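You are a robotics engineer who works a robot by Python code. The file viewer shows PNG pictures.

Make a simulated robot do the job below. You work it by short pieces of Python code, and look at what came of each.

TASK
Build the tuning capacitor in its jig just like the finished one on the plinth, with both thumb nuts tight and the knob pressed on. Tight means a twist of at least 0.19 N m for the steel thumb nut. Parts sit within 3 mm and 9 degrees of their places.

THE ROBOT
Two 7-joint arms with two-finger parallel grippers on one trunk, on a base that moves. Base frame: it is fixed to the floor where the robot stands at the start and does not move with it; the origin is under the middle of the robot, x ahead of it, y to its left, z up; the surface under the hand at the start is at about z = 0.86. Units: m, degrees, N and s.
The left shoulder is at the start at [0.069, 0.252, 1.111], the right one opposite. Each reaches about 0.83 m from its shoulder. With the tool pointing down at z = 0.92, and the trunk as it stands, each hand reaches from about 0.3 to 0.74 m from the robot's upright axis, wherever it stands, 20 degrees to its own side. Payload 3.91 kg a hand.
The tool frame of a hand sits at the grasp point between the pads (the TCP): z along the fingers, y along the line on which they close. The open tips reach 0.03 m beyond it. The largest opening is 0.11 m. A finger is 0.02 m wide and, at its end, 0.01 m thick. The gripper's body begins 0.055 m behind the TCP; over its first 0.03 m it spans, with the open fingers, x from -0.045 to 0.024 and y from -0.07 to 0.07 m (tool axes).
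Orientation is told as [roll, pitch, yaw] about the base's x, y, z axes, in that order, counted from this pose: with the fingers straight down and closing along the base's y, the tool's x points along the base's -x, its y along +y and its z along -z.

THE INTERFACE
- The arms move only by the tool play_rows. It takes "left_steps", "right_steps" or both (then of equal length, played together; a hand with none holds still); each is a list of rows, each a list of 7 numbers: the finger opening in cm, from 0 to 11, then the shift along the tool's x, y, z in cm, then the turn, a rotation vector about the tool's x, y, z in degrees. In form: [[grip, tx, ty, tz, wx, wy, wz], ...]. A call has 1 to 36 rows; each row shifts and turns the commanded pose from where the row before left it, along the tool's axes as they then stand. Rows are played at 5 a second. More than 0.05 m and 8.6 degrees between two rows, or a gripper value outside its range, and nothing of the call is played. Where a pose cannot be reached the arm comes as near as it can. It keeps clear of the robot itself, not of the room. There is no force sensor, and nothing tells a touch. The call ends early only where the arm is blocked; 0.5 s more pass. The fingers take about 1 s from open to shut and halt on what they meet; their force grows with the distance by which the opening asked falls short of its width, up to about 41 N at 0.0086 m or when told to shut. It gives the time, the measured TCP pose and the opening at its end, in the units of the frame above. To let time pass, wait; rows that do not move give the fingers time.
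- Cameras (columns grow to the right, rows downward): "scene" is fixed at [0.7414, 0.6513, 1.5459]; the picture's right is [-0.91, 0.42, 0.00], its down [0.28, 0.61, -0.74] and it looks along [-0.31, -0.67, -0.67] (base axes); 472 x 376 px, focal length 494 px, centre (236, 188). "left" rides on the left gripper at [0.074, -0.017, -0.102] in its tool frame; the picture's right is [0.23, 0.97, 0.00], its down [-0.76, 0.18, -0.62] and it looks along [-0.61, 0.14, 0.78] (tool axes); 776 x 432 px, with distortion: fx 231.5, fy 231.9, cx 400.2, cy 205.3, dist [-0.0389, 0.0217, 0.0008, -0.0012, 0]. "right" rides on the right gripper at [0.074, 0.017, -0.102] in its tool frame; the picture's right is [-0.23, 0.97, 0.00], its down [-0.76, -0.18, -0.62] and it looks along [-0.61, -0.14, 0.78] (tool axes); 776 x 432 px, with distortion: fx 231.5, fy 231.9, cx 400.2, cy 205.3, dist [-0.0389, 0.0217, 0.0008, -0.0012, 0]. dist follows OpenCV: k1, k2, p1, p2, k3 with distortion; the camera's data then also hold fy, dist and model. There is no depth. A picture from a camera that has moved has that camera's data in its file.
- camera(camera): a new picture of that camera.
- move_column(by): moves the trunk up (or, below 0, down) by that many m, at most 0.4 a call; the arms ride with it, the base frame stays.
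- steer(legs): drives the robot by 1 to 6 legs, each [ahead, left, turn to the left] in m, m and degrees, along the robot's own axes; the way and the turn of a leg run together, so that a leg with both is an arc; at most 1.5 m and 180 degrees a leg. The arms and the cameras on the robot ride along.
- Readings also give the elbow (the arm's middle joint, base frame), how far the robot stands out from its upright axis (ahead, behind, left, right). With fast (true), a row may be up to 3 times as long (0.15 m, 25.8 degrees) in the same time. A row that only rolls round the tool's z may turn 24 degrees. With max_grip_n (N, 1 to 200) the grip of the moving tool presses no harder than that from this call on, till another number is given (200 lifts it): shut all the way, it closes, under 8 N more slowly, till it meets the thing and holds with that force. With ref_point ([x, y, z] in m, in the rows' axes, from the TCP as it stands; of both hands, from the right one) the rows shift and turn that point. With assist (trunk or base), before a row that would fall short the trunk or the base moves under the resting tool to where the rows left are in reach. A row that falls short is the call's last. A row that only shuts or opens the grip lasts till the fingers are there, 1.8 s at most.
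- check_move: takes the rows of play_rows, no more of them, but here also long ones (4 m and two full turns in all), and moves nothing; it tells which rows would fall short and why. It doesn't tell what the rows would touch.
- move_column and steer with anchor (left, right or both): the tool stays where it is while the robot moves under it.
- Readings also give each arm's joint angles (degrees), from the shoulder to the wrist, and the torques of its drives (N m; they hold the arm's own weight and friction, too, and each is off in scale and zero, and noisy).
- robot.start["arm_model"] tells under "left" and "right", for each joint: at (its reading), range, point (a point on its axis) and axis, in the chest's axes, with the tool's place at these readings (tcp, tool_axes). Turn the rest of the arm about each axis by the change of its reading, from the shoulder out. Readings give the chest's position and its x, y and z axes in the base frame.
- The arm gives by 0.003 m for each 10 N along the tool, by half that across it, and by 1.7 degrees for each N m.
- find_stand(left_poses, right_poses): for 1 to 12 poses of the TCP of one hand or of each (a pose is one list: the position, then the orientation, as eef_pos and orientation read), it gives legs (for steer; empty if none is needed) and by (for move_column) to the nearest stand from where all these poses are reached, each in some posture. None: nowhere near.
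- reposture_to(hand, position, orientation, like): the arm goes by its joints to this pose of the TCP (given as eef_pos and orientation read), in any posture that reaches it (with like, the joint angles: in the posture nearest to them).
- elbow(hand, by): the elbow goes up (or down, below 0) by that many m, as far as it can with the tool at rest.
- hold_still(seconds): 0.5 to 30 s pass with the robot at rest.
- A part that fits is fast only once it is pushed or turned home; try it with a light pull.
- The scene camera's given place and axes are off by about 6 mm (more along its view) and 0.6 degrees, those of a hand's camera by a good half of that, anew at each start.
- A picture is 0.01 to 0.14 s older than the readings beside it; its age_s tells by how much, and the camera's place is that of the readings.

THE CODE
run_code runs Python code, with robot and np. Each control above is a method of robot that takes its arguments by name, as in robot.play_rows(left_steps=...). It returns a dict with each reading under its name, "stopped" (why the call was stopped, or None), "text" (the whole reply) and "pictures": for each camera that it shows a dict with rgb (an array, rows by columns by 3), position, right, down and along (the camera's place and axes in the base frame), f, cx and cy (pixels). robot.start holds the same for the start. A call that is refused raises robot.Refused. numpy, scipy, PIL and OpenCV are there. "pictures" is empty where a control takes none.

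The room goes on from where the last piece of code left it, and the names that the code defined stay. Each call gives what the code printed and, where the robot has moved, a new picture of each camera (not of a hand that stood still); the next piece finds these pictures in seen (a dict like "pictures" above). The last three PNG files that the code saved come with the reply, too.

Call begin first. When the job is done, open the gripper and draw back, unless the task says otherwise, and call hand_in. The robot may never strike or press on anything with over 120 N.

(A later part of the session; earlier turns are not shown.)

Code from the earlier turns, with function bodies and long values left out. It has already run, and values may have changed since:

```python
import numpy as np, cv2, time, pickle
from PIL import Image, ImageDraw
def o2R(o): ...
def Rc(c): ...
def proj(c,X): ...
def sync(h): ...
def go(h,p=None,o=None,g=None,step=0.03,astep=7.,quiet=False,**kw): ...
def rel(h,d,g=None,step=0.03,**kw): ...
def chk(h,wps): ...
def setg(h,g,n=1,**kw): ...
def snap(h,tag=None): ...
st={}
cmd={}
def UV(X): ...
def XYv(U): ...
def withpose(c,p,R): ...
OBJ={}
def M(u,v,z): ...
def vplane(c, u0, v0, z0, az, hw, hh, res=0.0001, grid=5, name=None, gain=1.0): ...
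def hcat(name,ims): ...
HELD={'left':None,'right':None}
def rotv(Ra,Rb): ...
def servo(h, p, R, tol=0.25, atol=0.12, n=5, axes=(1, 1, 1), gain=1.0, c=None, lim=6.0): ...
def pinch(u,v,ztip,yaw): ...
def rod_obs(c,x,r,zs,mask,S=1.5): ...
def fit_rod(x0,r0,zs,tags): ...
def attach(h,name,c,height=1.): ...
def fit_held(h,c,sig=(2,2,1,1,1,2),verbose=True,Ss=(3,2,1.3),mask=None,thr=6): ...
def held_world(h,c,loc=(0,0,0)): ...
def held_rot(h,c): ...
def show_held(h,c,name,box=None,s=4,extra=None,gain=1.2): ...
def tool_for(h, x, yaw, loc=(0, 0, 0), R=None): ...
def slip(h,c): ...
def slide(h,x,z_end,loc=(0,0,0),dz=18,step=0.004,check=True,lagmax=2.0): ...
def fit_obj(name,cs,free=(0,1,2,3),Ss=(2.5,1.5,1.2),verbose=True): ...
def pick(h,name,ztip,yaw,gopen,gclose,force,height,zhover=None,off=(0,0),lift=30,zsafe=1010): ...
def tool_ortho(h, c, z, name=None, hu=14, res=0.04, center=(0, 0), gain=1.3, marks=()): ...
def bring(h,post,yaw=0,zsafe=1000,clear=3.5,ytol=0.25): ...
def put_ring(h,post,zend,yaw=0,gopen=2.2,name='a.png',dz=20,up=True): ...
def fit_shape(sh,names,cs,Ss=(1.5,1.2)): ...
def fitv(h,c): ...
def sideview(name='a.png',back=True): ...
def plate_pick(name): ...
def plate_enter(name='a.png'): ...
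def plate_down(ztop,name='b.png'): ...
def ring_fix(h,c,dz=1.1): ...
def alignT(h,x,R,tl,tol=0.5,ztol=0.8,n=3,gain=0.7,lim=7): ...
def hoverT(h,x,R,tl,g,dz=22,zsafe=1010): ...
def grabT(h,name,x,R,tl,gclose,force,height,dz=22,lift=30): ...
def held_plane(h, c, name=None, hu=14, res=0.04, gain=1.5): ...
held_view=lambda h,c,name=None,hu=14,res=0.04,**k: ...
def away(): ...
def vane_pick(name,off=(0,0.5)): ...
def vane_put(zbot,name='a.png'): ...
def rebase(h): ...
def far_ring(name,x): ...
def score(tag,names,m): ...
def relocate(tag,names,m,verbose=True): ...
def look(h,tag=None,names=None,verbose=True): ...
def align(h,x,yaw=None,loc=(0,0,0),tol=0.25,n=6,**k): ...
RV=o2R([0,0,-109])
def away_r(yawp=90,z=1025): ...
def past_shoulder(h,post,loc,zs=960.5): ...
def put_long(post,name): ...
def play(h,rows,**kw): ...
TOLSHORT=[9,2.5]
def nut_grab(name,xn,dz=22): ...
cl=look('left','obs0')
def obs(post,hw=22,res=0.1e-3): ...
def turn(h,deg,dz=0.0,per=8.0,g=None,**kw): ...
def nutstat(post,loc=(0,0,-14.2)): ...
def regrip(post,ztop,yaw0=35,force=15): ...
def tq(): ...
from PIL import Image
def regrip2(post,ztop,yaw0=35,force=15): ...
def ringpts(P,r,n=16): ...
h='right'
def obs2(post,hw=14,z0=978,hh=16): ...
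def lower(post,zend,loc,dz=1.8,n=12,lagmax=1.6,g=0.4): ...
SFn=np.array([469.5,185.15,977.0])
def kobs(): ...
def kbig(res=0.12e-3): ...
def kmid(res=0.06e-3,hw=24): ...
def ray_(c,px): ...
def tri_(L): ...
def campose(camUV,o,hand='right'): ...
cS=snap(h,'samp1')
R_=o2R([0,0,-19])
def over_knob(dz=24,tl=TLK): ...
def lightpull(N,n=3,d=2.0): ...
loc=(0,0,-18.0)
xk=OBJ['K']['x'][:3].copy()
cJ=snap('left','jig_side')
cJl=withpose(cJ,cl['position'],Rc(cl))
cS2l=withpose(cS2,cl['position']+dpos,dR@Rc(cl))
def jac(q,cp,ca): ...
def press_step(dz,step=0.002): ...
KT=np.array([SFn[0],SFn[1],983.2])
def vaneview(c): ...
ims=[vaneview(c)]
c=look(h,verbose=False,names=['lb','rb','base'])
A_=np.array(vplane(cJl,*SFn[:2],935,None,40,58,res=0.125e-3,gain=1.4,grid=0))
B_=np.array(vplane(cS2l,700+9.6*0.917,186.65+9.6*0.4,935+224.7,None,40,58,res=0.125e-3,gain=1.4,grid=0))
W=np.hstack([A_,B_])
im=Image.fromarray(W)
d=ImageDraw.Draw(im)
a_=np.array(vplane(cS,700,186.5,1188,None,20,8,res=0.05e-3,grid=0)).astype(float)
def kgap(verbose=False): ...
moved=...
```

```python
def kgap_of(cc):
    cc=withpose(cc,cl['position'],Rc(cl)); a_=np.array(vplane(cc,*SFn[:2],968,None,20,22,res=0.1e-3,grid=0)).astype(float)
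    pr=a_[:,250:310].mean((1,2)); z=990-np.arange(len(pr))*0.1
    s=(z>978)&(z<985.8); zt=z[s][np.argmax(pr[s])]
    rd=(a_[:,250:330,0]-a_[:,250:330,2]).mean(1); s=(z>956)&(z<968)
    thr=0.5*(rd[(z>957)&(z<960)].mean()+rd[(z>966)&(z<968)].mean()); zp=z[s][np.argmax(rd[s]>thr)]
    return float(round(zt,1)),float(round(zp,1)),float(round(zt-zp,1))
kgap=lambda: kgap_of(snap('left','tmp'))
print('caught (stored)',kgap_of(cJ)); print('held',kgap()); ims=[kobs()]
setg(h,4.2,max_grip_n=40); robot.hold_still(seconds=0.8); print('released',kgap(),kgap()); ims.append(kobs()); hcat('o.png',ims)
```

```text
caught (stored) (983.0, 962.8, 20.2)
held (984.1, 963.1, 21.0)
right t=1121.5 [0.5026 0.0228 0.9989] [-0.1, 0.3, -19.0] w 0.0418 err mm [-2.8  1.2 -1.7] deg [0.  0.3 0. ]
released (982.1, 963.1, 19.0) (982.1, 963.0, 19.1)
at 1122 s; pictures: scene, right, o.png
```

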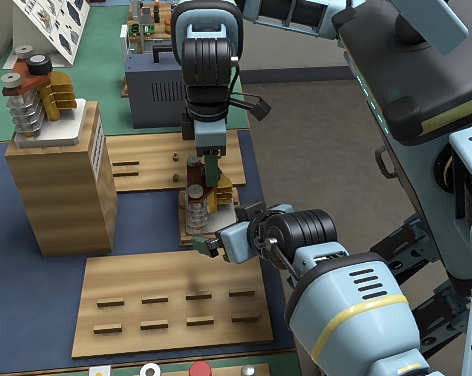

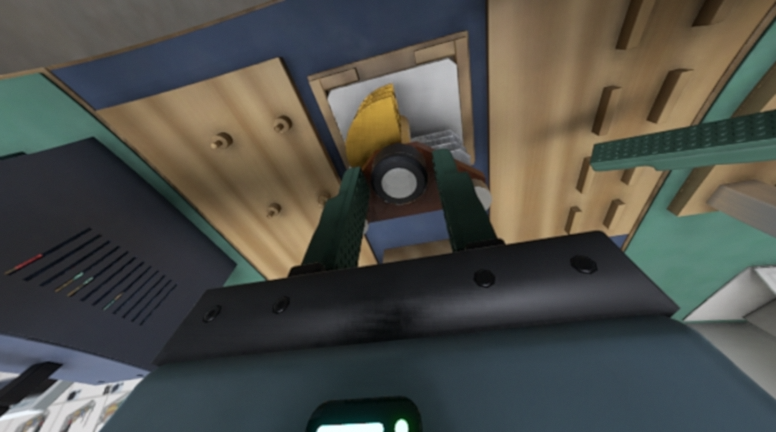

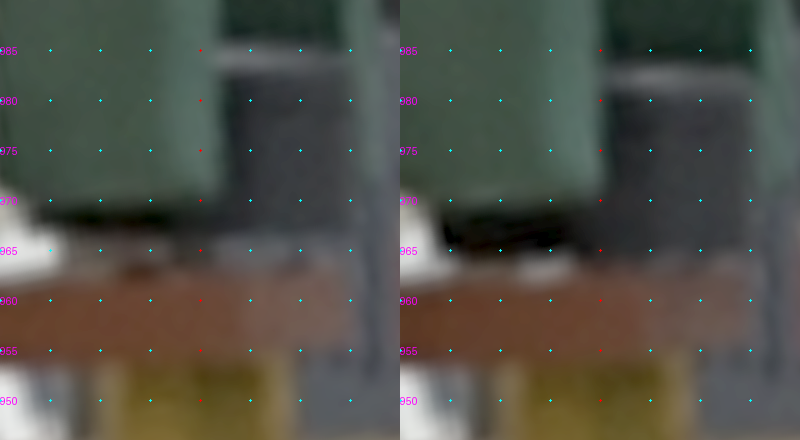

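```python
def resquare(TLz=14.2):
    global xk
    KT[2]=982.3
    for i in range(8):
        c=look(h,verbose=False); pt,Rt=c['tool']; e=KT-UV(pt+Rt@np.array([0,0.75,14.2])/1000)*1000
        assert np.abs(e).max()<6
        if np.hypot(*e[:2])<0.6 and abs(e[2])<0.9: break
        rel(h,M(*(e*0.6)),quiet=True)
    setg(h,2.0,max_grip_n=15)
    rel(h,M(0,0,24),step=0.004,quiet=True); rel(h,M(0,0,30),quiet=True)
    HELD[h]=dict(name='K',kind='disc',sh='cap',R=np.array([[0,1,0],[1,0,0],[0,0,-1.]]),t=np.array([0,0.7,14.2]),h=18.0)
    go(h,M(500,80,1060),-109,quiet=True); go(h,M(600,-40,1060),RV,quiet=True)
    c=hoverT(h,np.array([640.0,-55.0,888.3]),RV,[0,0.7,14.2],2.0,dz=6,zsafe=1030)
    tc0=(UV(c['tool'][0]-cmd[h][0])*1000)[2]
    for i in range(8):
        rel(h,M(0,0,-1.8),step=0.002,quiet=True)
        c=look(h,verbose=False); w=held_world(h,c,loc); tc=UV(c['tool'][0]-cmd[h][0])*1000
        if (tc[2]-tc0>1.5 and w[2]<872) or w[2]<869.5: break
    print('down',w.round(2),tc.round(1))
    HELD[h]=None; setg(h,4.2); robot.hold_still(seconds=0.6)
    c=look(h,verbose=False,names=['lb','rb','base']); OBJ['K']['x'][:3]=[w[0],w[1],888.3]
    fit_obj('K',[c],free=(0,1)); xk=OBJ['K']['x'][:3].copy()
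    for i in range(8):
        c=look(h,verbose=False); pt,Rt=c['tool']; e=xk-UV(pt+Rt@np.array([0,0.75,TLz])/1000)*1000
        assert np.abs(e).max()<5
        if abs(e[1])<0.4 and abs(e[0])<0.7 and abs(e[2])<0.7: break
        rel(h,M(*(e*0.6)),quiet=True)
    setg(h,2.0,max_grip_n=25)
    c=look(h); attach(h,'K',c,18.0); print('attached',HELD[h]['t'].round(2))
    rel(h,M(0,0,30),step=0.006,quiet=True); c=look(h); HELD[h]['t'][1]=0.7
    return c
rebase(h)
c=resquare(15.0)
held_view('right',c,'o2.png',20,0.05);
```

```text
right t=1125.1 [0.5051 0.021  0.9972] [-0.1, 0.3, -19.0] w 0.0324 err mm [ 1.6 -1.   0.3] deg [-0.1  0.  -0.1]
  alignT p722 err [-0.14 -0.02 -0.5 ] ang [-0.03 -0.1  -0.04]
down [640.06 -54.73 870.38] [0.  0.2 3.1]
right t=1138.3 [ 0.5872 -0.2608  0.9005] [0.1, 0.1, -109.0] w 0.0415 err mm [ 0.6 -0.7  1. ] deg [ 0.1 -0.1 -0. ]
K fit [639.89 -54.33 888.3    0.38] moved [-0.16  0.4   0.    0.  ] n 18 med 0.18
right t=1140.7 [ 0.5886 -0.2595  0.9025] [0.1, 0.1, -109.0] w 0.0326 err mm [ 2.   0.1 -0.2] deg [ 0.1 -0.1 -0. ]
p732 tool UV [639.34 -54.29 902.59] o [   0.14    0.14 -108.96] true-cmd [ 0.21  0.19 -0.07] dp [-0.9   0.08 -0.34 -0.01  0.01 -0.01] sd [0.12 0.19 0.21]
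attached [-0.08  0.52 14.29]
p733 tool UV [638.55 -54.91 933.06] o [   0.11    0.1  -108.93] true-cmd [-0.58 -0.43  0.41] dp [-2.01 -0.29 -0.68 -0.03  0.02  0.04] sd [0.16 0.21 0.22]
  (candidates [(29, array([-2. , -0.3, -0.7])), (22, array([-0.2, -0.4,  0.4])), (22, array([-0.2, -0.4,  0.4]))] )
at 1142 s; pictures: scene, right, o2.png
```

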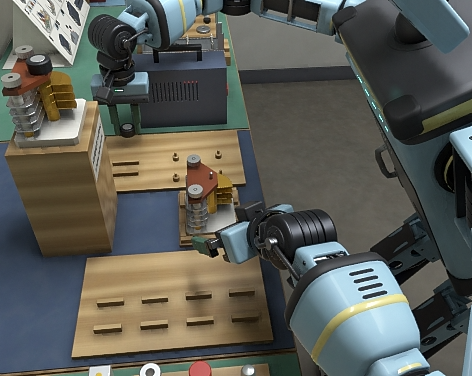

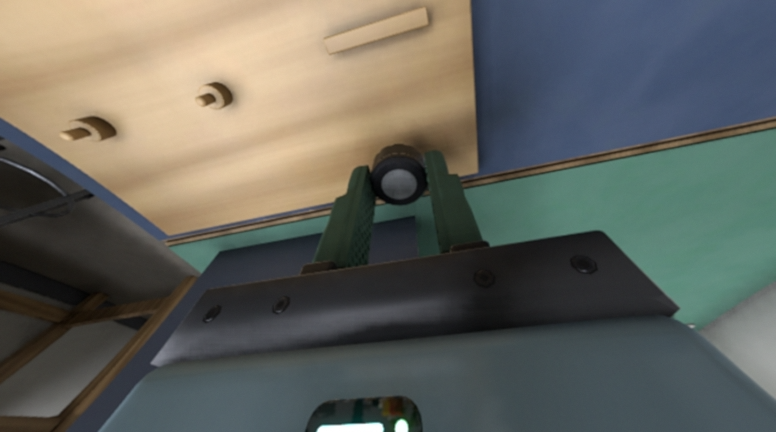

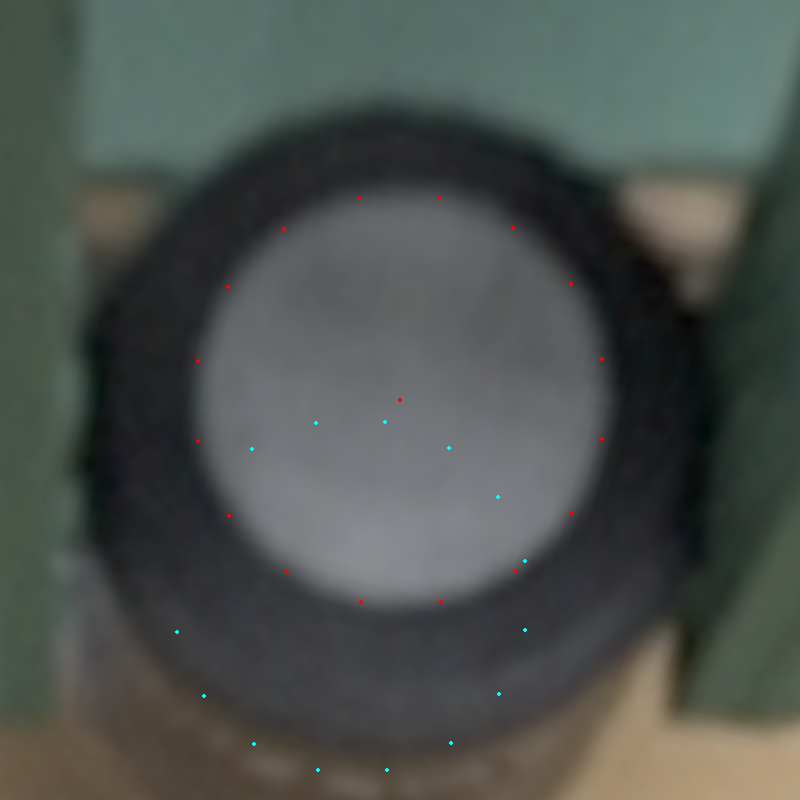

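```python
away_r()
for o in ([0,35,-74],[0,-35,106-360],[35,0,-164],[-35,0,16]):
    R=o2R(o); p=M(455,290,990)-R@np.array([0,0.7,32.3])/1000
    print(o,UV(R[:,2]).round(2),(UV(p)*1000).round(0), chk(h,[(M(475,230,1060),o2R([0,0,o[2] if o[2]>-190 else -109])),(p+M(0,0,30),R),(p,R)])['text'][:200])
```

```text
every row is in reach
[0, 35, -74] [-0.33  0.47 -0.82] [ 465.  274. 1016.] every row is in reach
every row is in reach
[0, -35, -254] [-0.33  0.47 -0.82] [ 466.  275. 1016.] every row is in reach
right hand would fall short: row 5, 6 (row 5: the arm would meet the robot's body; short by 0.042 m and 17.0 degrees; no clear posture reaches the last pose from here; it does with the base 0.0 m ahead and 0.1 to the left; it does with the tool turned by [29.0, 8.0, 0.0] degrees about the base axes; with assist the robot looks for a place from which the rows are in reach)
[35, 0, -164] [ 0.33 -0.47 -0.82] [ 444.  306. 1016.] right hand would fall short: row 5, 6 (row 5: the arm would meet the robot's body; short by 0.042 m and 17.0 degrees; no clear posture reaches the last pose from here; it does with the base 0.0 m ahea
right hand would fall short: row 2, 3 (row 2: the arm would meet the robot's body; short by 0.04 m and 17.0 degrees; no clear posture reaches the last pose from here; it does with the base 0.0 m ahead and 0.1 to the left; it does with the tool turned by [29.0, 8.0, 0.0] degrees about the base axes; with assist the robot looks for a place from which the rows are in reach)
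[-35, 0, 16] [ 0.33 -0.47 -0.82] [ 445.  305. 1017.] right hand would fall short: row 2, 3 (row 2: the arm would meet the robot's body; short by 0.04 m and 17.0 degrees; no clear posture reaches the last pose from here; it does with the base 0.0 m ahead
at 1148 s; pictures: scene, right
```

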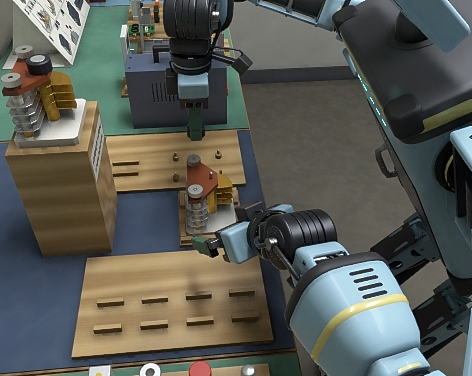

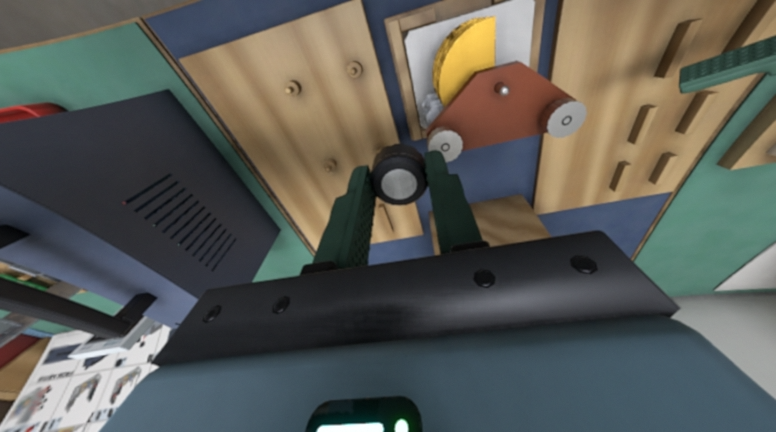

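```python
R=o2R([0,35,-74]); p=M(457,287,980)-R@np.array([0,0.7,32.3])/1000
go(h,M(475,230,1060),-74,quiet=True); go(h,p+M(0,0,35),R,step=0.015,quiet=True); go(h,p,R,step=0.008,quiet=True)
robot.hold_still(seconds=0.5)
acc=0
for i in range(4):
    cc=snap('left','tmp'); acc=acc+cc['rgb'].astype(float)
cc=dict(cc); cc['rgb']=np.clip(acc/4,0,255).astype(np.uint8); cc=withpose(cc,cl['position'],Rc(cl))
im=np.array(vplane(cc,457,287,982,None,24,20,res=0.05e-3,grid=0)).astype(float)
Image.fromarray((255*np.clip(im/110,0,1)**0.7).astype(np.uint8)).save('o.png')
```

```text
at 1153 s; pictures: scene, right, o.png
```

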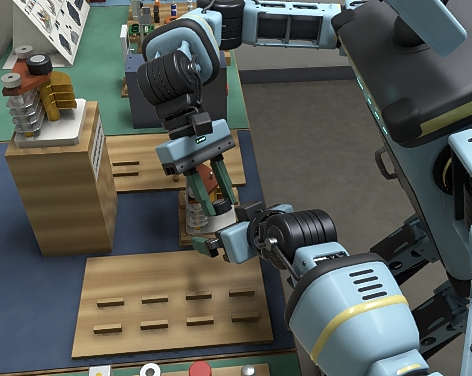

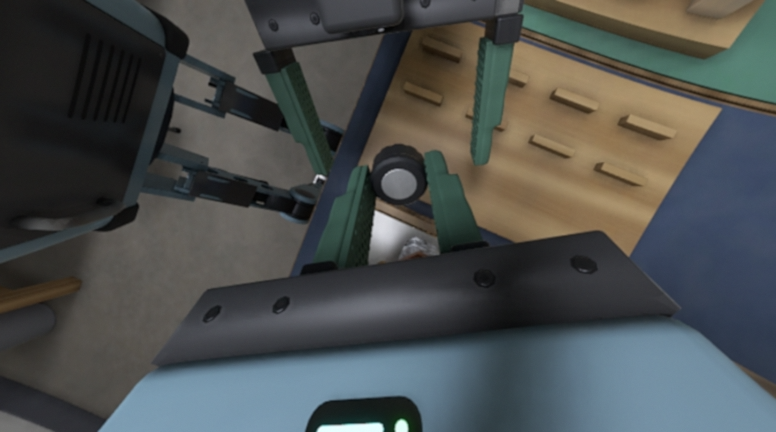

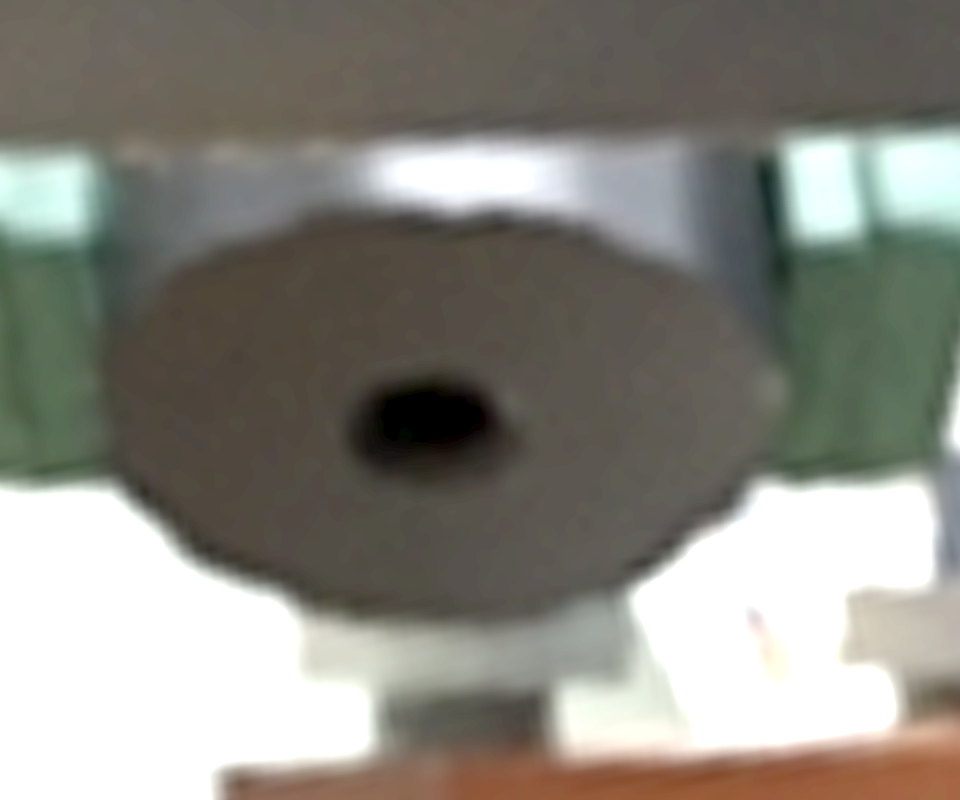

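```python
go(h,p+M(0,0,40),R,step=0.012,quiet=True); go(h,M(475,220,1060),-74,quiet=True); go(h,M(470,185,1050),-19,quiet=True)
c=look(h)
p_,R2=tool_for(h,[SFn[0],SFn[1],992],90,loc); go(h,p_,R2,quiet=True)
p_,R2=tool_for(h,[SFn[0],SFn[1],982],90,loc); go(h,p_,R2,step=0.005,quiet=True)
c=align(h,[SFn[0],SFn[1],980.5],90,loc,tol=0.3,ytol=1)
c=lower(SFn,972.5,loc,dz=1.8,n=8,lagmax=2.0)
tc0=(UV(c['tool'][0]-cmd[h][0])*1000)[2]
for i in range(10):
    cur=held_world(h,c,loc); e=SFn[:2]-cur[:2]
    rel(h,M(0.3*e[0],0.3*e[1],-1.0),step=0.002,quiet=True)
    turn(h,1.5); t1=tq(); turn(h,-1.5); t2=tq()
    c=look(h,verbose=False,names=['lb','rb','base']); w=held_world(h,c,loc); tc=UV(c['tool'][0]-cmd[h][0])*1000
    print(c['tag'],'z %.2f'%w[2],'xy',(w[:2]-SFn[:2]).round(2),'true-cmd',tc.round(1),'tq7',t1[0],t2[0],st['right_joint torques'][:6],kgap())
    if tc[2]-tc0>1.8 or t1[0]>0.08: break
```

```text
p735 tool UV [ 471.76  184.84 1051.01] o [ -0.08  -0.19 -19.07] true-cmd [ 1.76 -0.16  1.01] dp [-0.23 -0.3  -0.21 -0.07  0.02  0.  ] sd [0.18 0.15 0.11]
  align p736 err [-1.72 -0.96 -2.2 ] ang [ 0.11 -0.21  0.28]
  align p737 err [-0.18 -0.23 -0.86] ang [ 0.11 -0.25  0.22]
  align p738 err [-0.12 -0.28 -0.84] ang [ 0.11 -0.25  0.24]
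  align p739 err [1.04 0.71 0.64] ang [ 0.12 -0.2   0.22]
  align p740 err [-0.19 -0.28  0.74] ang [ 0.12 -0.22  0.26]
p741 z 978.69 xy [0.12 0.21] true-cmd [1.  0.9 0.8] tq [17.23, 0.92, 6.78, -0.07, -0.12, -0.23, -0.08]
p742 z 977.11 xy [0.1  0.15] true-cmd [1. 1. 1.] tq [16.76, 0.82, 6.84, -0.22, -0.1, -0.2, -0.09]
p743 z 974.97 xy [-0.22 -0.69] true-cmd [0.7 0.2 0.6] tq [16.98, 0.81, 6.95, -0.1, -0.05, -0.2, -0.12]
p744 z 972.98 xy [0.05 0.26] true-cmd [0.9 0.9 0.5] tq [17.26, 0.12, 7.07, -0.02, -0.05, -0.22, -0.14]
p745 z 971.73 xy [-0.25  0.29] true-cmd [0.6 1.  1. ] tq [16.86, 0.58, 6.92, -0.18, -0.11, -0.22, -0.13]
p746 z 970.71 xy [ 0.09 -0.3 ] true-cmd [0.9 0.5 1. ] tq7 -0.12 -0.16 [16.87, -0.21, 7.19, -0.02, -0.18, 0.03] (978.1, 963.4, 14.7)
p747 z 969.11 xy [ 0.26 -0.12] true-cmd [0.9 0.6 0.4] tq7 -0.12 -0.17 [17.06, 1.24, 7.08, -0.66, -0.17, -0.12] (985.7, 963.2, 22.5)
p748 z 967.83 xy [ 0.06 -0.38] true-cmd [0.8 0.2 0.1] tq7 -0.12 -0.13 [16.91, 0.2, 7.11, -0.35, -0.17, 0.19] (985.6, 963.2, 22.4)
p749 z 967.80 xy [ 0.05 -0.36] true-cmd [0.8 0.1 1.1] tq7 -0.11 -0.16 [16.93, 0.27, 7.42, -0.03, -0.1, -0.02] (985.3, 963.2, 22.1)
p750 z 966.63 xy [0.08 0.11] true-cmd [0.9 0.5 0.9] tq7 -0.1 -0.11 [17.07, 0.9, 7.29, 0.34, -0.12, -0.23] (984.2, 963.1, 21.1)
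p751 z 965.38 xy [-0.07  0.1 ] true-cmd [0.8 0.5 0.6] tq7 -0.08 -0.16 [16.97, 0.27, 7.22, -0.05, -0.1, -0.05] (982.9, 963.0, 19.9)
p752 z 965.55 xy [ 0.01 -0.17] true-cmd [0.8 0.3 1.8] tq7 0.3 -0.24 [15.99, 0.71, 5.9, -0.41, -0.44, -0.19] (983.0, 962.9, 20.1)
at 1175 s; pictures: scene, right
```

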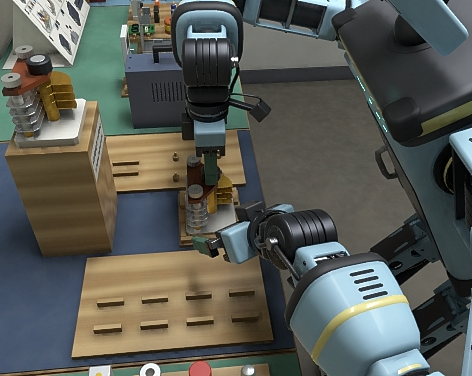

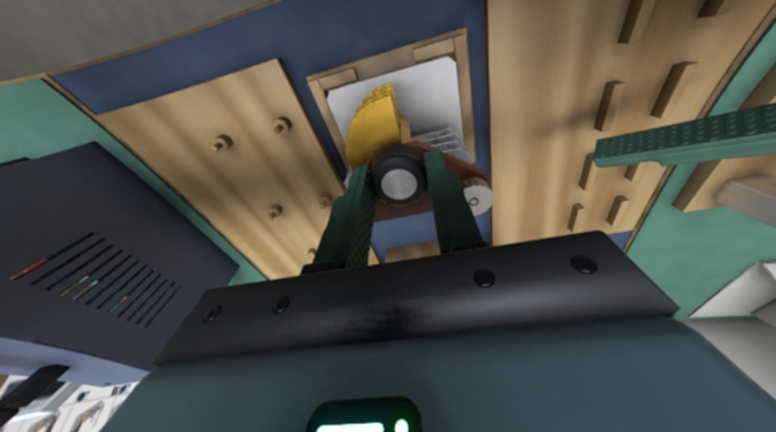

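```python
setg(h,0.0,max_grip_n=60); TOLSHORT[0]=35; TOLSHORT[1]=5
def stat(tag=''):
    c=look(h,verbose=False,names=['lb','rb','base']); w=held_world(h,c,loc); tc=UV(c['tool'][0]-cmd[h][0])*1000; t_=st['right_joint torques']
    print(tag,'z %.2f'%w[2],'xy',(w[:2]-SFn[:2]).round(2),'tc',tc.round(1),'rot',rotv(c['tool'][1],cmd[h][1]).round(2),'F %.0f'%((16.9-t_[0])/0.365),t_[3:],kgap()); return w,tc
for dz in (5,5,3,2):
    rel(h,M(0,0,-dz),step=0.002,quiet=True); w,tc=stat('push')
    if w[2]<964.5: break
else:
    for ax,sg in ((1,1),(1,-1),(0,1),(0,-1)):
        r_=[0,0,0,0,0,0,0]; r_[4+ax]=0.5*sg
        robot.play_rows(right_steps=[r_,r_],ref_point=[0,0.0007,0.026]); r=robot.hold_still(seconds=0.5); print(ax,sg,r['right_joint torques'],kgap())
        r_[4+ax]=-0.5*sg; r=robot.play_rows(right_steps=[r_,r_],ref_point=[0,0.0007,0.026])
        if kgap()[2]<19.0: break
    w,tc=stat('after')
kobs().save('o.png')
```

```text
right t=1175.2 [0.5055 0.0223 0.9984] [-0.1, 0.1, -19.9] w 0.0321 err mm [2.5 0.9 2.4] deg [-0.2  0.  -0.6]
push z 965.63 xy [ 0.18 -0.12] tc [1.  0.4 6.9] rot [-0.12 -0.07 -0.37] F 13 [0.14, -0.4, -0.39, -0.29] (982.9, 962.9, 20.0)
push z 965.50 xy [ 0.32 -0.25] tc [ 0.9  0.2 11.8] rot [-0.11 -0.45 -0.37] F 27 [1.68, -0.07, -0.76, -0.27] (982.7, 962.5, 20.2)
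push z 964.67 xy [0.24 0.1 ] tc [ 0.8  0.5 13.9] rot [-0.08 -0.48 -0.03] F 28 [1.15, -0.38, -0.88, -0.08] (982.7, 962.8, 19.9)
push z 963.87 xy [ 0.47 -0.13] tc [ 1.   0.2 15.1] rot [-0.07 -0.64 -0.08] F 31 [1.37, -0.08, -0.8, -0.08] (982.5, 962.2, 20.3)
at 1179 s; pictures: scene, o.png
```

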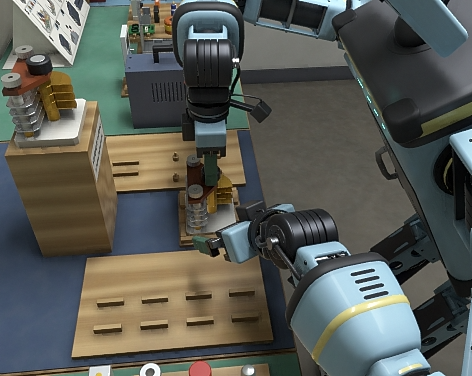

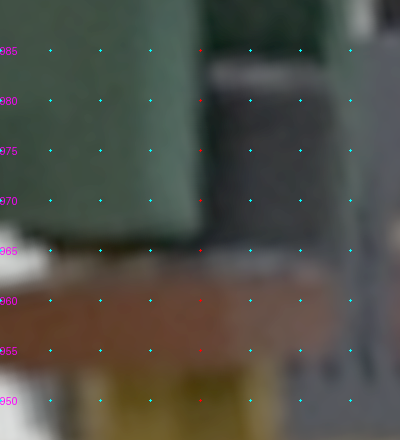

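```python
rel(h,M(0,0,3.0),step=0.002,quiet=True); stat('eased')
for ax,sg in ((1,1),(1,-1),(0,1),(0,-1)):
    r_=[0,0,0,0,0,0,0]; r_[4+ax]=0.4*sg
    for k in range(2):
        robot.play_rows(right_steps=[r_],ref_point=[0,0.0007,0.024]); r=robot.hold_still(seconds=0.6); print(ax,sg,r['right_joint torques'],r['right_orientation'],kgap())
    r_[4+ax]=-0.4*sg; r=robot.play_rows(right_steps=[r_,r_],ref_point=[0,0.0007,0.024])
    if kgap()[2]<19.0: break
w,tc=stat('after')
kobs().save('o.png')
```

```text
eased z 963.83 xy [ 0.51 -0.14] tc [ 1.   0.2 12.1] rot [-0.05 -0.57 -0.08] F 24 [1.33, -0.02, -0.53, 0.0] (982.7, 962.6, 20.1)
1 1 [7.57, -1.6, -1.28, 1.04, -0.14, -0.59, -0.08] [0.4, 0.0, -19.4] (982.5, 962.2, 20.3)
1 1 [8.64, -2.15, -0.09, 0.67, -0.18, -1.09, -0.09] [0.2, 0.7, -19.4] (982.4, 962.2, 20.2)
1 -1 [8.46, -1.04, -0.64, 1.31, -0.16, -0.57, -0.04] [0.5, -0.4, -19.4] (982.5, 962.3, 20.2)
1 -1 [8.36, -0.94, -0.62, 1.15, 0.0, -0.57, -0.1] [0.2, -0.9, -19.5] (982.5, 962.3, 20.2)
0 1 [8.4, -1.82, -0.5, 0.81, -0.08, -0.52, -0.05] [0.1, -0.3, -19.5] (982.5, 962.2, 20.3)
0 1 [9.39, -1.54, 0.46, 1.03, -0.12, -0.64, -0.08] [-0.5, -0.1, -19.4] (982.5, 962.2, 20.3)
0 -1 [8.79, -0.59, 0.43, 1.02, -0.05, -0.63, -0.08] [0.4, 0.0, -19.4] (982.5, 962.4, 20.1)
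0 -1 [9.42, -0.5, 0.12, 0.86, -0.12, -0.43, -0.02] [0.8, -0.2, -19.4] (982.6, 962.5, 20.1)
after z 962.93 xy [0.25 0.02] tc [ 0.9  0.2 11.2] rot [ 0.34 -0.54 -0.06] F 24 [1.33, -0.02, -0.53, 0.0] (982.5, 962.3, 20.2)
at 1190 s; pictures: scene, o.png
```

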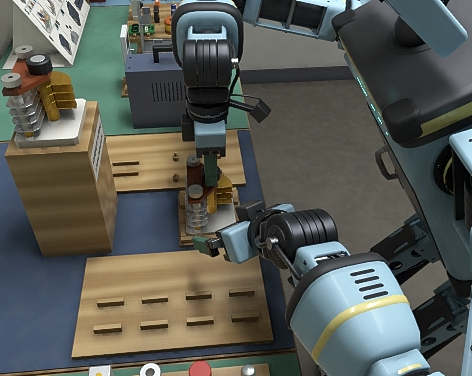

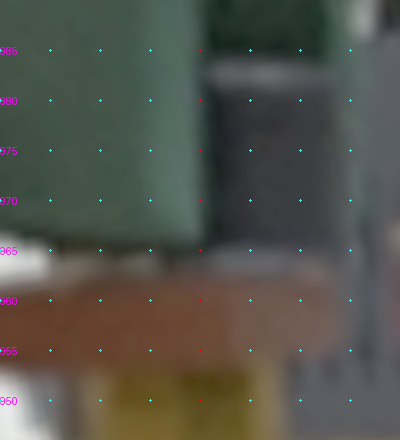

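```python
rel(h,M(0,0,8.5),step=0.003,quiet=True); stat('unloaded'); TOLSHORT[0]=9; TOLSHORT[1]=2.5
HELD[h]=None; setg(h,4.4,max_grip_n=40); rebase(h)
rel(h,M(0,0,28),step=0.006,quiet=True); print('free-standing',kgap())
setg(h,0.0,max_grip_n=40)
RC=o2R([3,3,-19]); cands=[np.array([sx*8.5,0.75+sy*8.5,27.7]) for sx in(-1,1) for sy in (-1,1)]
COR=min(cands,key=lambda t:(RC@t)[2]); print(COR)
go(h,M(SFn[0],SFn[1],993)-RC@COR/1000,RC,step=0.008,quiet=True)
c=alignT(h,[SFn[0],SFn[1],987.0],RC,COR,tol=0.7,ztol=1.0,lim=10)
TOLSHORT[0]=45; TOLSHORT[1]=4
def press_step(dz,T,step=0.002):
    rel(h,M(0,0,-dz),step=step,quiet=True)
    c=look(h,verbose=False,names=['lb','rb','base']); pt,Rt=c['tool']; w=UV(pt+Rt@np.array(T)/1000)*1000; tc=UV(pt-cmd[h][0])*1000
    tq_=st['right_joint torques']; F=(16.9-tq_[0])/0.365; F3=(6.9-tq_[2])/0.33
    print(c['tag'],'tip z %.2f'%w[2],'xy',(w[:2]-SFn[:2]).round(2),'tc',tc.round(1),'F %.0f %.0f'%(F,F3),tq_[3:],st['right_orientation'],kgap())
    return w,tc,max(F,F3)
z1=None
for dz in [4,4,5,5,4,3,2,1.5]:
    w,tc,F=press_step(dz,COR)
    if z1 is None and tc[2]>3: z1=w[2]
    if (z1 and w[2]<z1-1.5) or tc[2]>26 or np.hypot(*(w[:2]-SFn[:2]))>3: break
kobs().save('o.png')
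```

```text
unloaded z 962.83 xy [ 0.25 -0.05] tc [1.  0.1 2.6] rot [ 0.34 -0.39  0.02] F 2 [0.85, 0.18, -0.1, -0.05] (982.7, 962.6, 20.1)
right t=1192.2 [0.5034 0.0216 0.994 ] [0.1, 0.1, -19.4] w 0.044 err mm [0.4 0.2 1.5] deg [-0.1 -0.  -0.1]
free-standing (985.7, 963.0, 22.7)
right t=1194.2 [0.5039 0.0243 1.0222] [0.1, 0.1, -19.4] w 0.0 err mm [0.3 2.8 0.8] deg [-0.2  0.1 -0.1]
[-8.5  -7.75 27.7 ]
  alignT p761 err [-0.13 -0.6  -5.94] ang [ 0.39 -0.06  0.26]
  alignT p762 err [-0.35 -0.47 -1.78] ang [ 0.43 -0.11  0.25]
  alignT p763 err [-0.43 -0.42 -0.83] ang [ 0.4  -0.08  0.27]
p764 tip z 984.83 xy [ 0.29 -0.29] tc [0.6 0.7 1.2] F 5 3 [0.38, -0.1, -0.3, -0.14] [2.6, 2.8, -19.3] (984.4, 962.8, 21.6)
p765 tip z 984.79 xy [ 0.43 -0.31] tc [0.6 0.7 5.1] F 12 11 [0.64, -0.15, -0.48, -0.09] [2.6, 2.7, -19.3] (984.4, 962.8, 21.6)
p766 tip z 984.62 xy [ 0.4  -0.27] tc [0.4 0.7 9.9] F 23 21 [2.02, 0.31, -0.59, -0.06] [2.7, 2.3, -19.4] (985.7, 962.8, 22.9)
p767 tip z 984.41 xy [ 0.34 -0.26] tc [ 0.2  0.7 14.6] F 33 31 [1.46, 0.06, -0.5, -0.16] [2.7, 2.0, -19.4] (985.7, 962.6, 23.1)
p768 tip z 984.47 xy [ 0.48 -0.27] tc [ 0.3  0.7 18.7] F 40 38 [2.12, -0.17, -0.86, -0.06] [2.6, 1.8, -19.4] (985.7, 962.3, 23.4)
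p769 tip z 984.36 xy [ 0.3  -0.29] tc [-0.   0.7 21.5] F 46 44 [3.1, 0.42, -0.9, -0.06] [2.7, 1.6, -19.3] (985.7, 962.2, 23.5)
p770 tip z 984.35 xy [ 0.31 -0.23] tc [-0.   0.7 23.5] F 52 47 [2.43, 0.01, -0.84, -0.17] [2.7, 1.6, -19.3] (985.7, 962.0, 23.7)
p771 tip z 984.34 xy [ 0.34 -0.23] tc [-0.   0.7 25. ] F 56 52 [2.95, -0.24, -0.99, -0.08] [2.7, 1.6, -19.3] (985.7, 962.0, 23.7)
at 1201 s; pictures: scene, right, o.png
```

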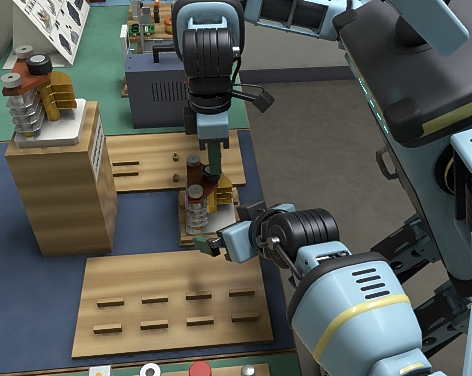

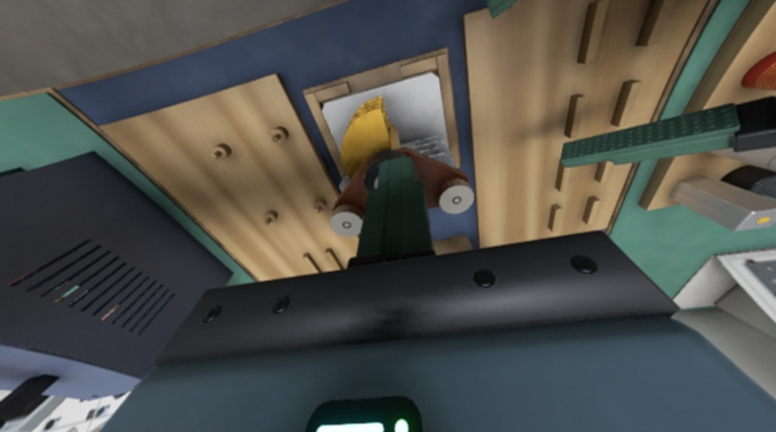

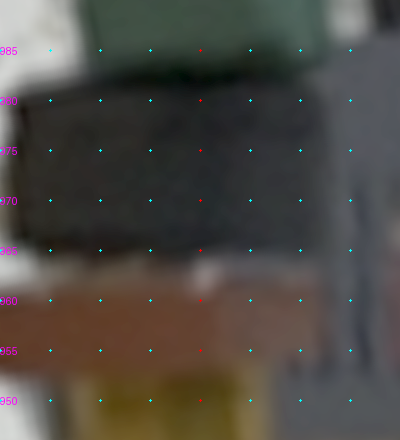

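```python
def dab(ds):
    Rcur=cmd[h][1]; rows=[]
    for d_ in ds:
        t_=Rcur.T@np.array([0,0,-d_/10]); rows.append([0,*t_,0,0,0])
    try: r=play(h,rows)
    except RuntimeError as ex: print('ex',ex); sync(h)
    c=look(h,verbose=False,names=['lb','rb','base']); pt,Rt=c['tool']; w=UV(pt+Rt@COR/1000)*1000; tc=UV(pt-cmd[h][0])*1000
    print('tip z %.2f'%w[2],(w[:2]-SFn[:2]).round(2),'tc',tc.round(1),st['right_joint torques'],st['right_eef_pos'])
    return w,tc
w,tc=dab([4.5,4.5,0,-4.5,-4.5,-5])
kobs().save('o.png')
```

```text
STOPPED stopped in row 3 (right hand): the arm was blocked; the commanded pose is now the measured one
time: 1201.9
left_eef_pos: [0.5167, 0.1523, 0.9634]
left_orientation: [0.3, -51.8, -82.1]
left_grip_width: 0.1102
left_joint angles: [99.9, 68.1, -76.3, 141.5, 70.7, -42.1, 14.8]
left_joint torques: [11.55, 2.4, 6.27, 1.36, -0.15, 0.7, -0.03]
left_elbow: [0.4735, 0.6096, 1.0681]
right_eef_pos: [0.5032, 0.0303, 1.0142]
right_orientation: [2.7, 1.0, -19.4]
right_grip_width: 0.0
right_joint angles: [130.1, 13.6, -86.8, 100.0, -77.1, 91.1, -92.9]
right_joint torques: [15.17, -0.96, 5.57, 0.6, 0.64, -0.3, -0.15]
right_elbow: [0.3607, -0.2516, 1.1754]
right joints allow a turn about the tool's z of: [290.0, -80.0]
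trunk travel left (down, up): [-0.374, 0.14]
robot x, y, heading: [0.0908, 0.1651, -19.7]
stands out: [0.488, 0.3, 0.614, 0.356]
chest position: [0.1376, 0.146, 1.1196]
chest axes: [[0.8249, -0.2927, -0.4835], [0.3347, 0.9423, 0.0006], [0.4555, -0.1624, 0.8753]]
stopped in row 3 (right hand): the arm was blocked; the commanded pose is now the measured one
ex stopped
tip z 984.90 [ 4.2  -0.54] tc [-0.2 -1.4 -1.1] [15.17, -0.96, 5.57, 0.6, 0.64, -0.3, -0.15] [0.5032, 0.0303, 1.0142]
at 1202 s; pictures: scene, right, o.png
```

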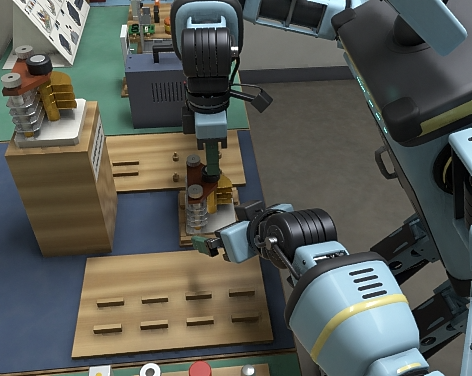

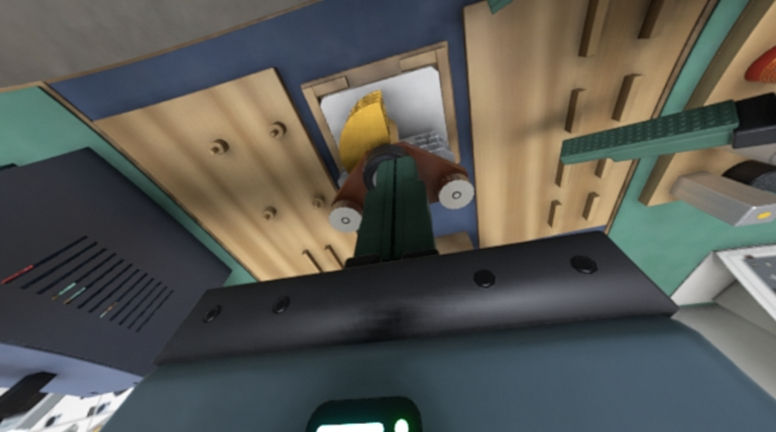

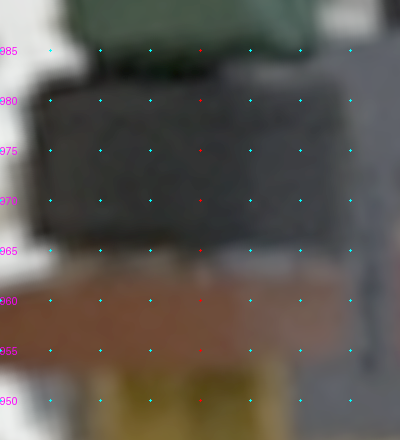

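```python
TOLSHORT[0]=9; TOLSHORT[1]=2.5
rel(h,M(0,0,14),step=0.005,quiet=True); rebase(h)
go(h,M(SFn[0],SFn[1]-0.75,1030),R_,g=4.4,step=0.01,quiet=True)
KT[2]=983.2
c=over_knob()
print('start',kgap())
def pulltest(N,n=4,d=1.6):
    setg(h,2.6,max_grip_n=N); robot.hold_still(seconds=0.8); out=[kgap()]; moved=False
    for i in range(n):
        rel(h,M(0,0,d),step=0.002,quiet=True); out.append(kgap()); print('   ',N,st['right_joint torques'][:3],st['right_eef_pos'],st['right_grip_width'],out[-1])
        moved=abs(out[-1][2]-out[0][2])>0.7 or out[-1][1]-out[0][1]>1.2
        if moved: return True
    setg(h,4.2,max_grip_n=40); rel(h,M(0,0,-n*d),step=0.004,quiet=True); return False
for N in (2,3):
    if pulltest(N): print('moved at',N); break
kobs().save('o.png')
```

```text
alignT p774 err [-0.12 -0.29 -0.35] ang [-0.17  0.08 -0.02]
   p775 [-0.49 -0.95  0.71]
   p776 [ 0.43 -0.06  0.6 ]
   p777 [ 0.21 -0.1   0.41]
start (983.1, 963.1, 20.0)
right t=1207.8 [0.5046 0.0224 0.9975] [0.2, 0.0, -19.0] w 0.0331 err mm [ 0.9  1.5 -0.4] deg [ 0.2 -0.1  0. ]
    2 [19.74, 0.58, 8.67] [0.5047, 0.0224, 0.9975] 0.033 (983.1, 963.1, 20.0)
    2 [18.78, 0.16, 8.52] [0.5046, 0.0221, 1.0] 0.0332 (983.0, 963.0, 20.0)
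    2 [19.84, 0.31, 8.82] [0.5041, 0.0222, 1.0003] 0.0335 (983.2, 963.2, 20.0)
    2 [19.59, 0.47, 8.84] [0.5048, 0.0214, 1.0022] 0.0335 (983.2, 963.1, 20.1)
right t=1212.1 [0.5052 0.0219 1.0044] [0.2, 0.1, -19.0] w 0.0425 err mm [1.5 1.  0.1] deg [ 0.2  0.  -0. ]
right t=1213.8 [0.5053 0.0224 0.9989] [0.1, 0.1, -19.0] w 0.0333 err mm [1.6 1.5 1. ] deg [ 0.1  0.1 -0. ]
    3 [19.64, 1.27, 8.49] [0.5052, 0.0222, 0.9991] 0.0332 (983.3, 963.2, 20.1)
    3 [19.79, 0.74, 8.83] [0.5044, 0.0208, 0.9999] 0.0336 (983.2, 963.1, 20.1)
    3 [19.7, 0.58, 9.11] [0.504, 0.021, 1.0011] 0.0336 (983.2, 963.1, 20.1)
    3 [19.82, 0.44, 9.11] [0.5055, 0.0209, 1.0031] 0.0336 (983.2, 963.2, 20.0)
right t=1217.4 [0.5044 0.0212 1.005 ] [0.2, 0.1, -19.0] w 0.042 err mm [0.7 0.3 0.7] deg [ 0.2  0.  -0. ]
at 1218 s; pictures: scene, right, o.png
```

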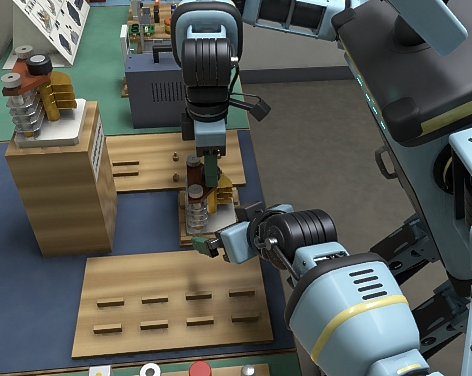

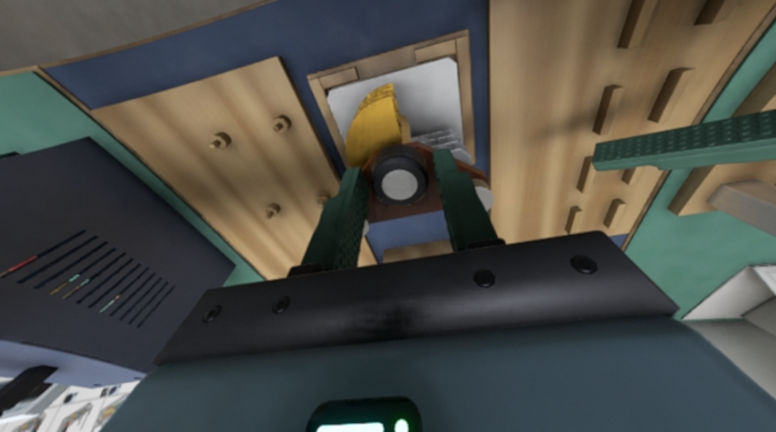

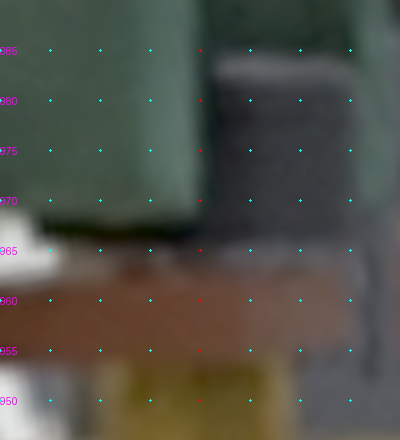

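```python
for N in (5,8,12):
    if pulltest(N,n=5,d=1.5): print('moved at',N); break
kobs().save('o.png')
```

```text
right t=1219.4 [0.5035 0.0226 0.9989] [0.2, 0.1, -19.0] w 0.0329 err mm [-0.2  1.7  1. ] deg [ 0.2  0.  -0. ]
    5 [18.84, 0.3, 7.91] [0.5035, 0.0226, 0.9989] 0.0329 (983.1, 963.0, 20.1)
    5 [20.74, 0.45, 9.37] [0.5036, 0.0226, 0.999] 0.0329 (983.3, 963.3, 20.0)
    5 [16.65, 0.15, 6.81] [0.5051, 0.0218, 1.0007] 0.0329 (985.7, 963.3, 22.4)
moved at 5
at 1222 s; pictures: scene, right, o.png
```

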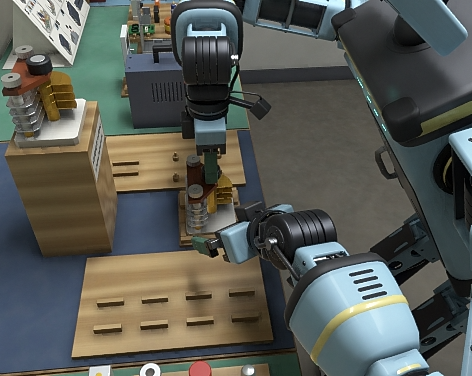

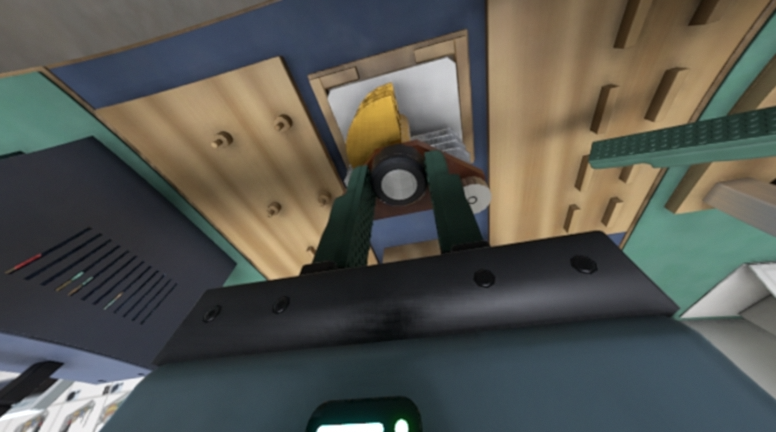

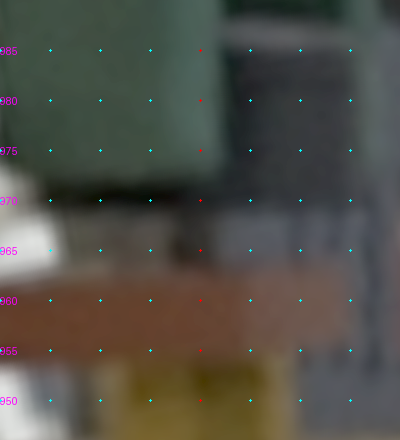

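```python
setg(h,0.0,max_grip_n=60)
rel(h,M(0,0,22),step=0.004,quiet=True)
HELD[h]=dict(name='K',kind='disc',sh='cap',R=np.array([[0,1,0],[1,0,0],[0,0,-1.]]),t=np.array([0,0.7,14.6]),h=18.0)
c=look(h,names=['lb','rb','base']); held_view('right',c,'o2.png',20,0.05)
robot.hold_still(seconds=1.0)
p_,R2=tool_for(h,[SFn[0],SFn[1],983],90,loc); go(h,p_,R2,step=0.005,quiet=True)
c=align(h,[SFn[0],SFn[1],980.5],90,loc,tol=0.3,ytol=1)
c=lower(SFn,973.5,loc,dz=1.8,n=8,lagmax=2.0)
TOLSHORT[0]=35; TOLSHORT[1]=5
w=held_world(h,c,loc); rel(h,M(0,0,-(w[2]-965+10)),step=0.006,quiet=True); stat('one stroke')
kobs().save('o.png')
```

```text
right t=1222.9 [0.5051 0.0218 1.0005] [0.1, 0.1, -19.0] w 0.0319 err mm [ 1.4  0.9 -1.9] deg [ 0.1  0.1 -0. ]
p778 tool UV [ 470.07  184.5  1022.97] o [  0.06   0.05 -18.98] true-cmd [ 0.61  0.7  -1.47] dp [ 0.19  0.84 -0.55 -0.05 -0.03 -0.  ] sd [0.17 0.15 0.11]
  align p779 err [-0.53 -1.53 -1.22] ang [-0.1   0.02 -0.02]
  align p780 err [-0.1  -0.19  0.02] ang [-0.1   0.03 -0.07]
p781 z 978.80 xy [ 0.03 -0.47] true-cmd [ 0.5  0.6 -1.5] tq [17.21, -0.5, 6.71, -0.47, -0.09, -0.15, -0.09]
p782 z 977.16 xy [-0.95 -0.23] true-cmd [-0.5  0.7 -1.4] tq [16.97, 0.54, 6.84, -0.16, -0.08, -0.2, -0.12]
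p783 z 974.90 xy [ 0.3  -0.28] true-cmd [ 0.4  0.5 -1.8] tq [17.18, 0.61, 6.75, 0.28, -0.08, -0.2, -0.08]
p784 z 973.64 xy [ 0.12 -0.09] true-cmd [ 0.3  0.6 -1.3] tq [16.5, 0.94, 6.45, 0.22, -0.15, -0.19, -0.06]
p785 z 972.23 xy [ 0.09 -0.28] true-cmd [ 0.3  0.4 -0.9] tq [17.04, 0.3, 6.84, -0.08, -0.13, -0.14, -0.11]
one stroke z 963.84 xy [-0.04  0.32] tc [0.1 0.9 7.9] rot [ 0.12 -0.14  0.05] F 23 [1.37, -0.18, -0.82, -0.09] (981.6, 962.7, 18.9)
at 1231 s; pictures: scene, right, o2.png, o.png
```

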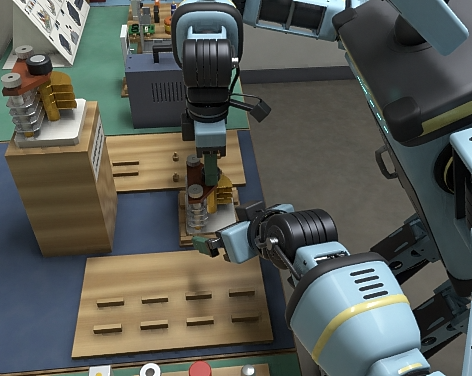

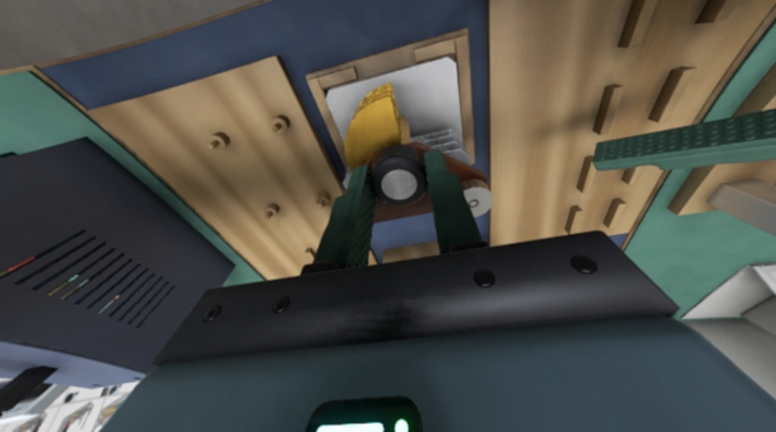

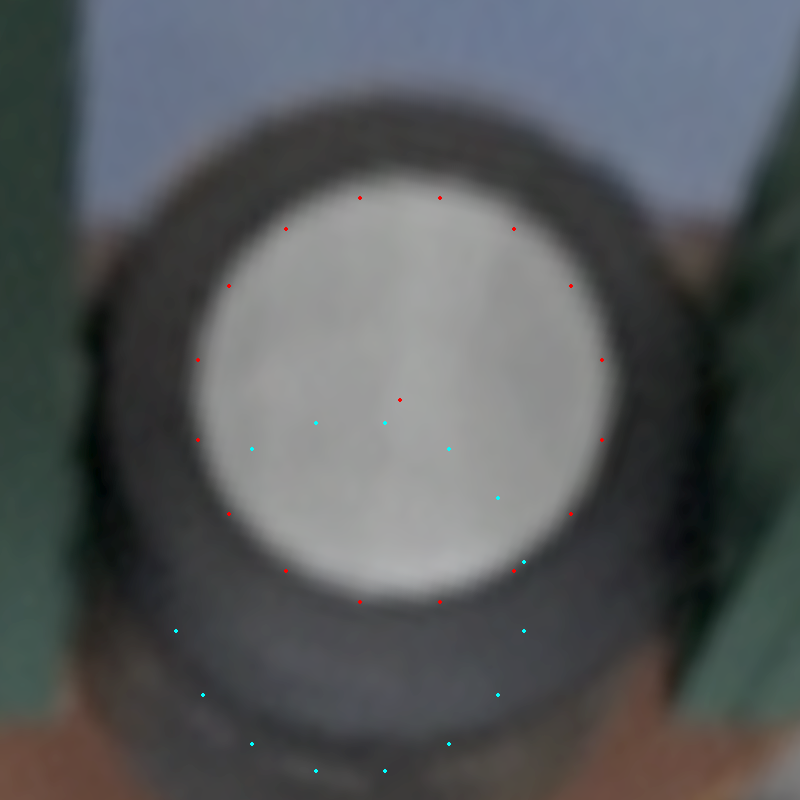

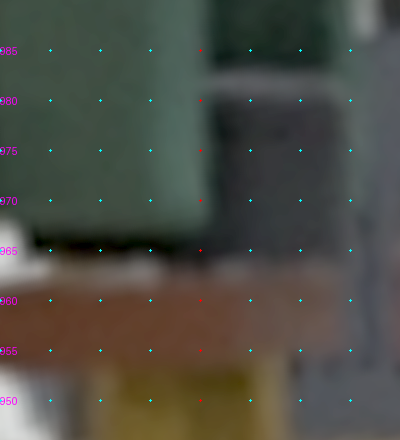

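```python
robot.hold_still(seconds=1.0)
for a_ in (1.5,-1.5,-1.5,1.5):
    turn(h,a_); print(a_,tq(),kgap())
stat('now')
```

```text
1.5 (0.33, -92.5, -19.7, np.float64(-20.5), 0.0321) (981.7, 962.9, 18.8)
-1.5 (-0.34, -92.7, -19.4, np.float64(-19.0), 0.0321) (981.7, 962.7, 19.0)
-1.5 (-0.45, -93.7, -18.1, np.float64(-17.5), 0.0322) (981.7, 962.8, 18.9)
1.5 (0.1, -93.7, -18.4, np.float64(-19.0), 0.032) (981.7, 962.8, 18.9)
now z 963.41 xy [0.11 0.28] tc [0.1 0.8 7.5] rot [ 0.15 -0.44  0.72] F 19 [0.82, 0.01, -0.51, 0.1] (981.7, 962.8, 18.9)
at 1234 s; pictures: scene
```

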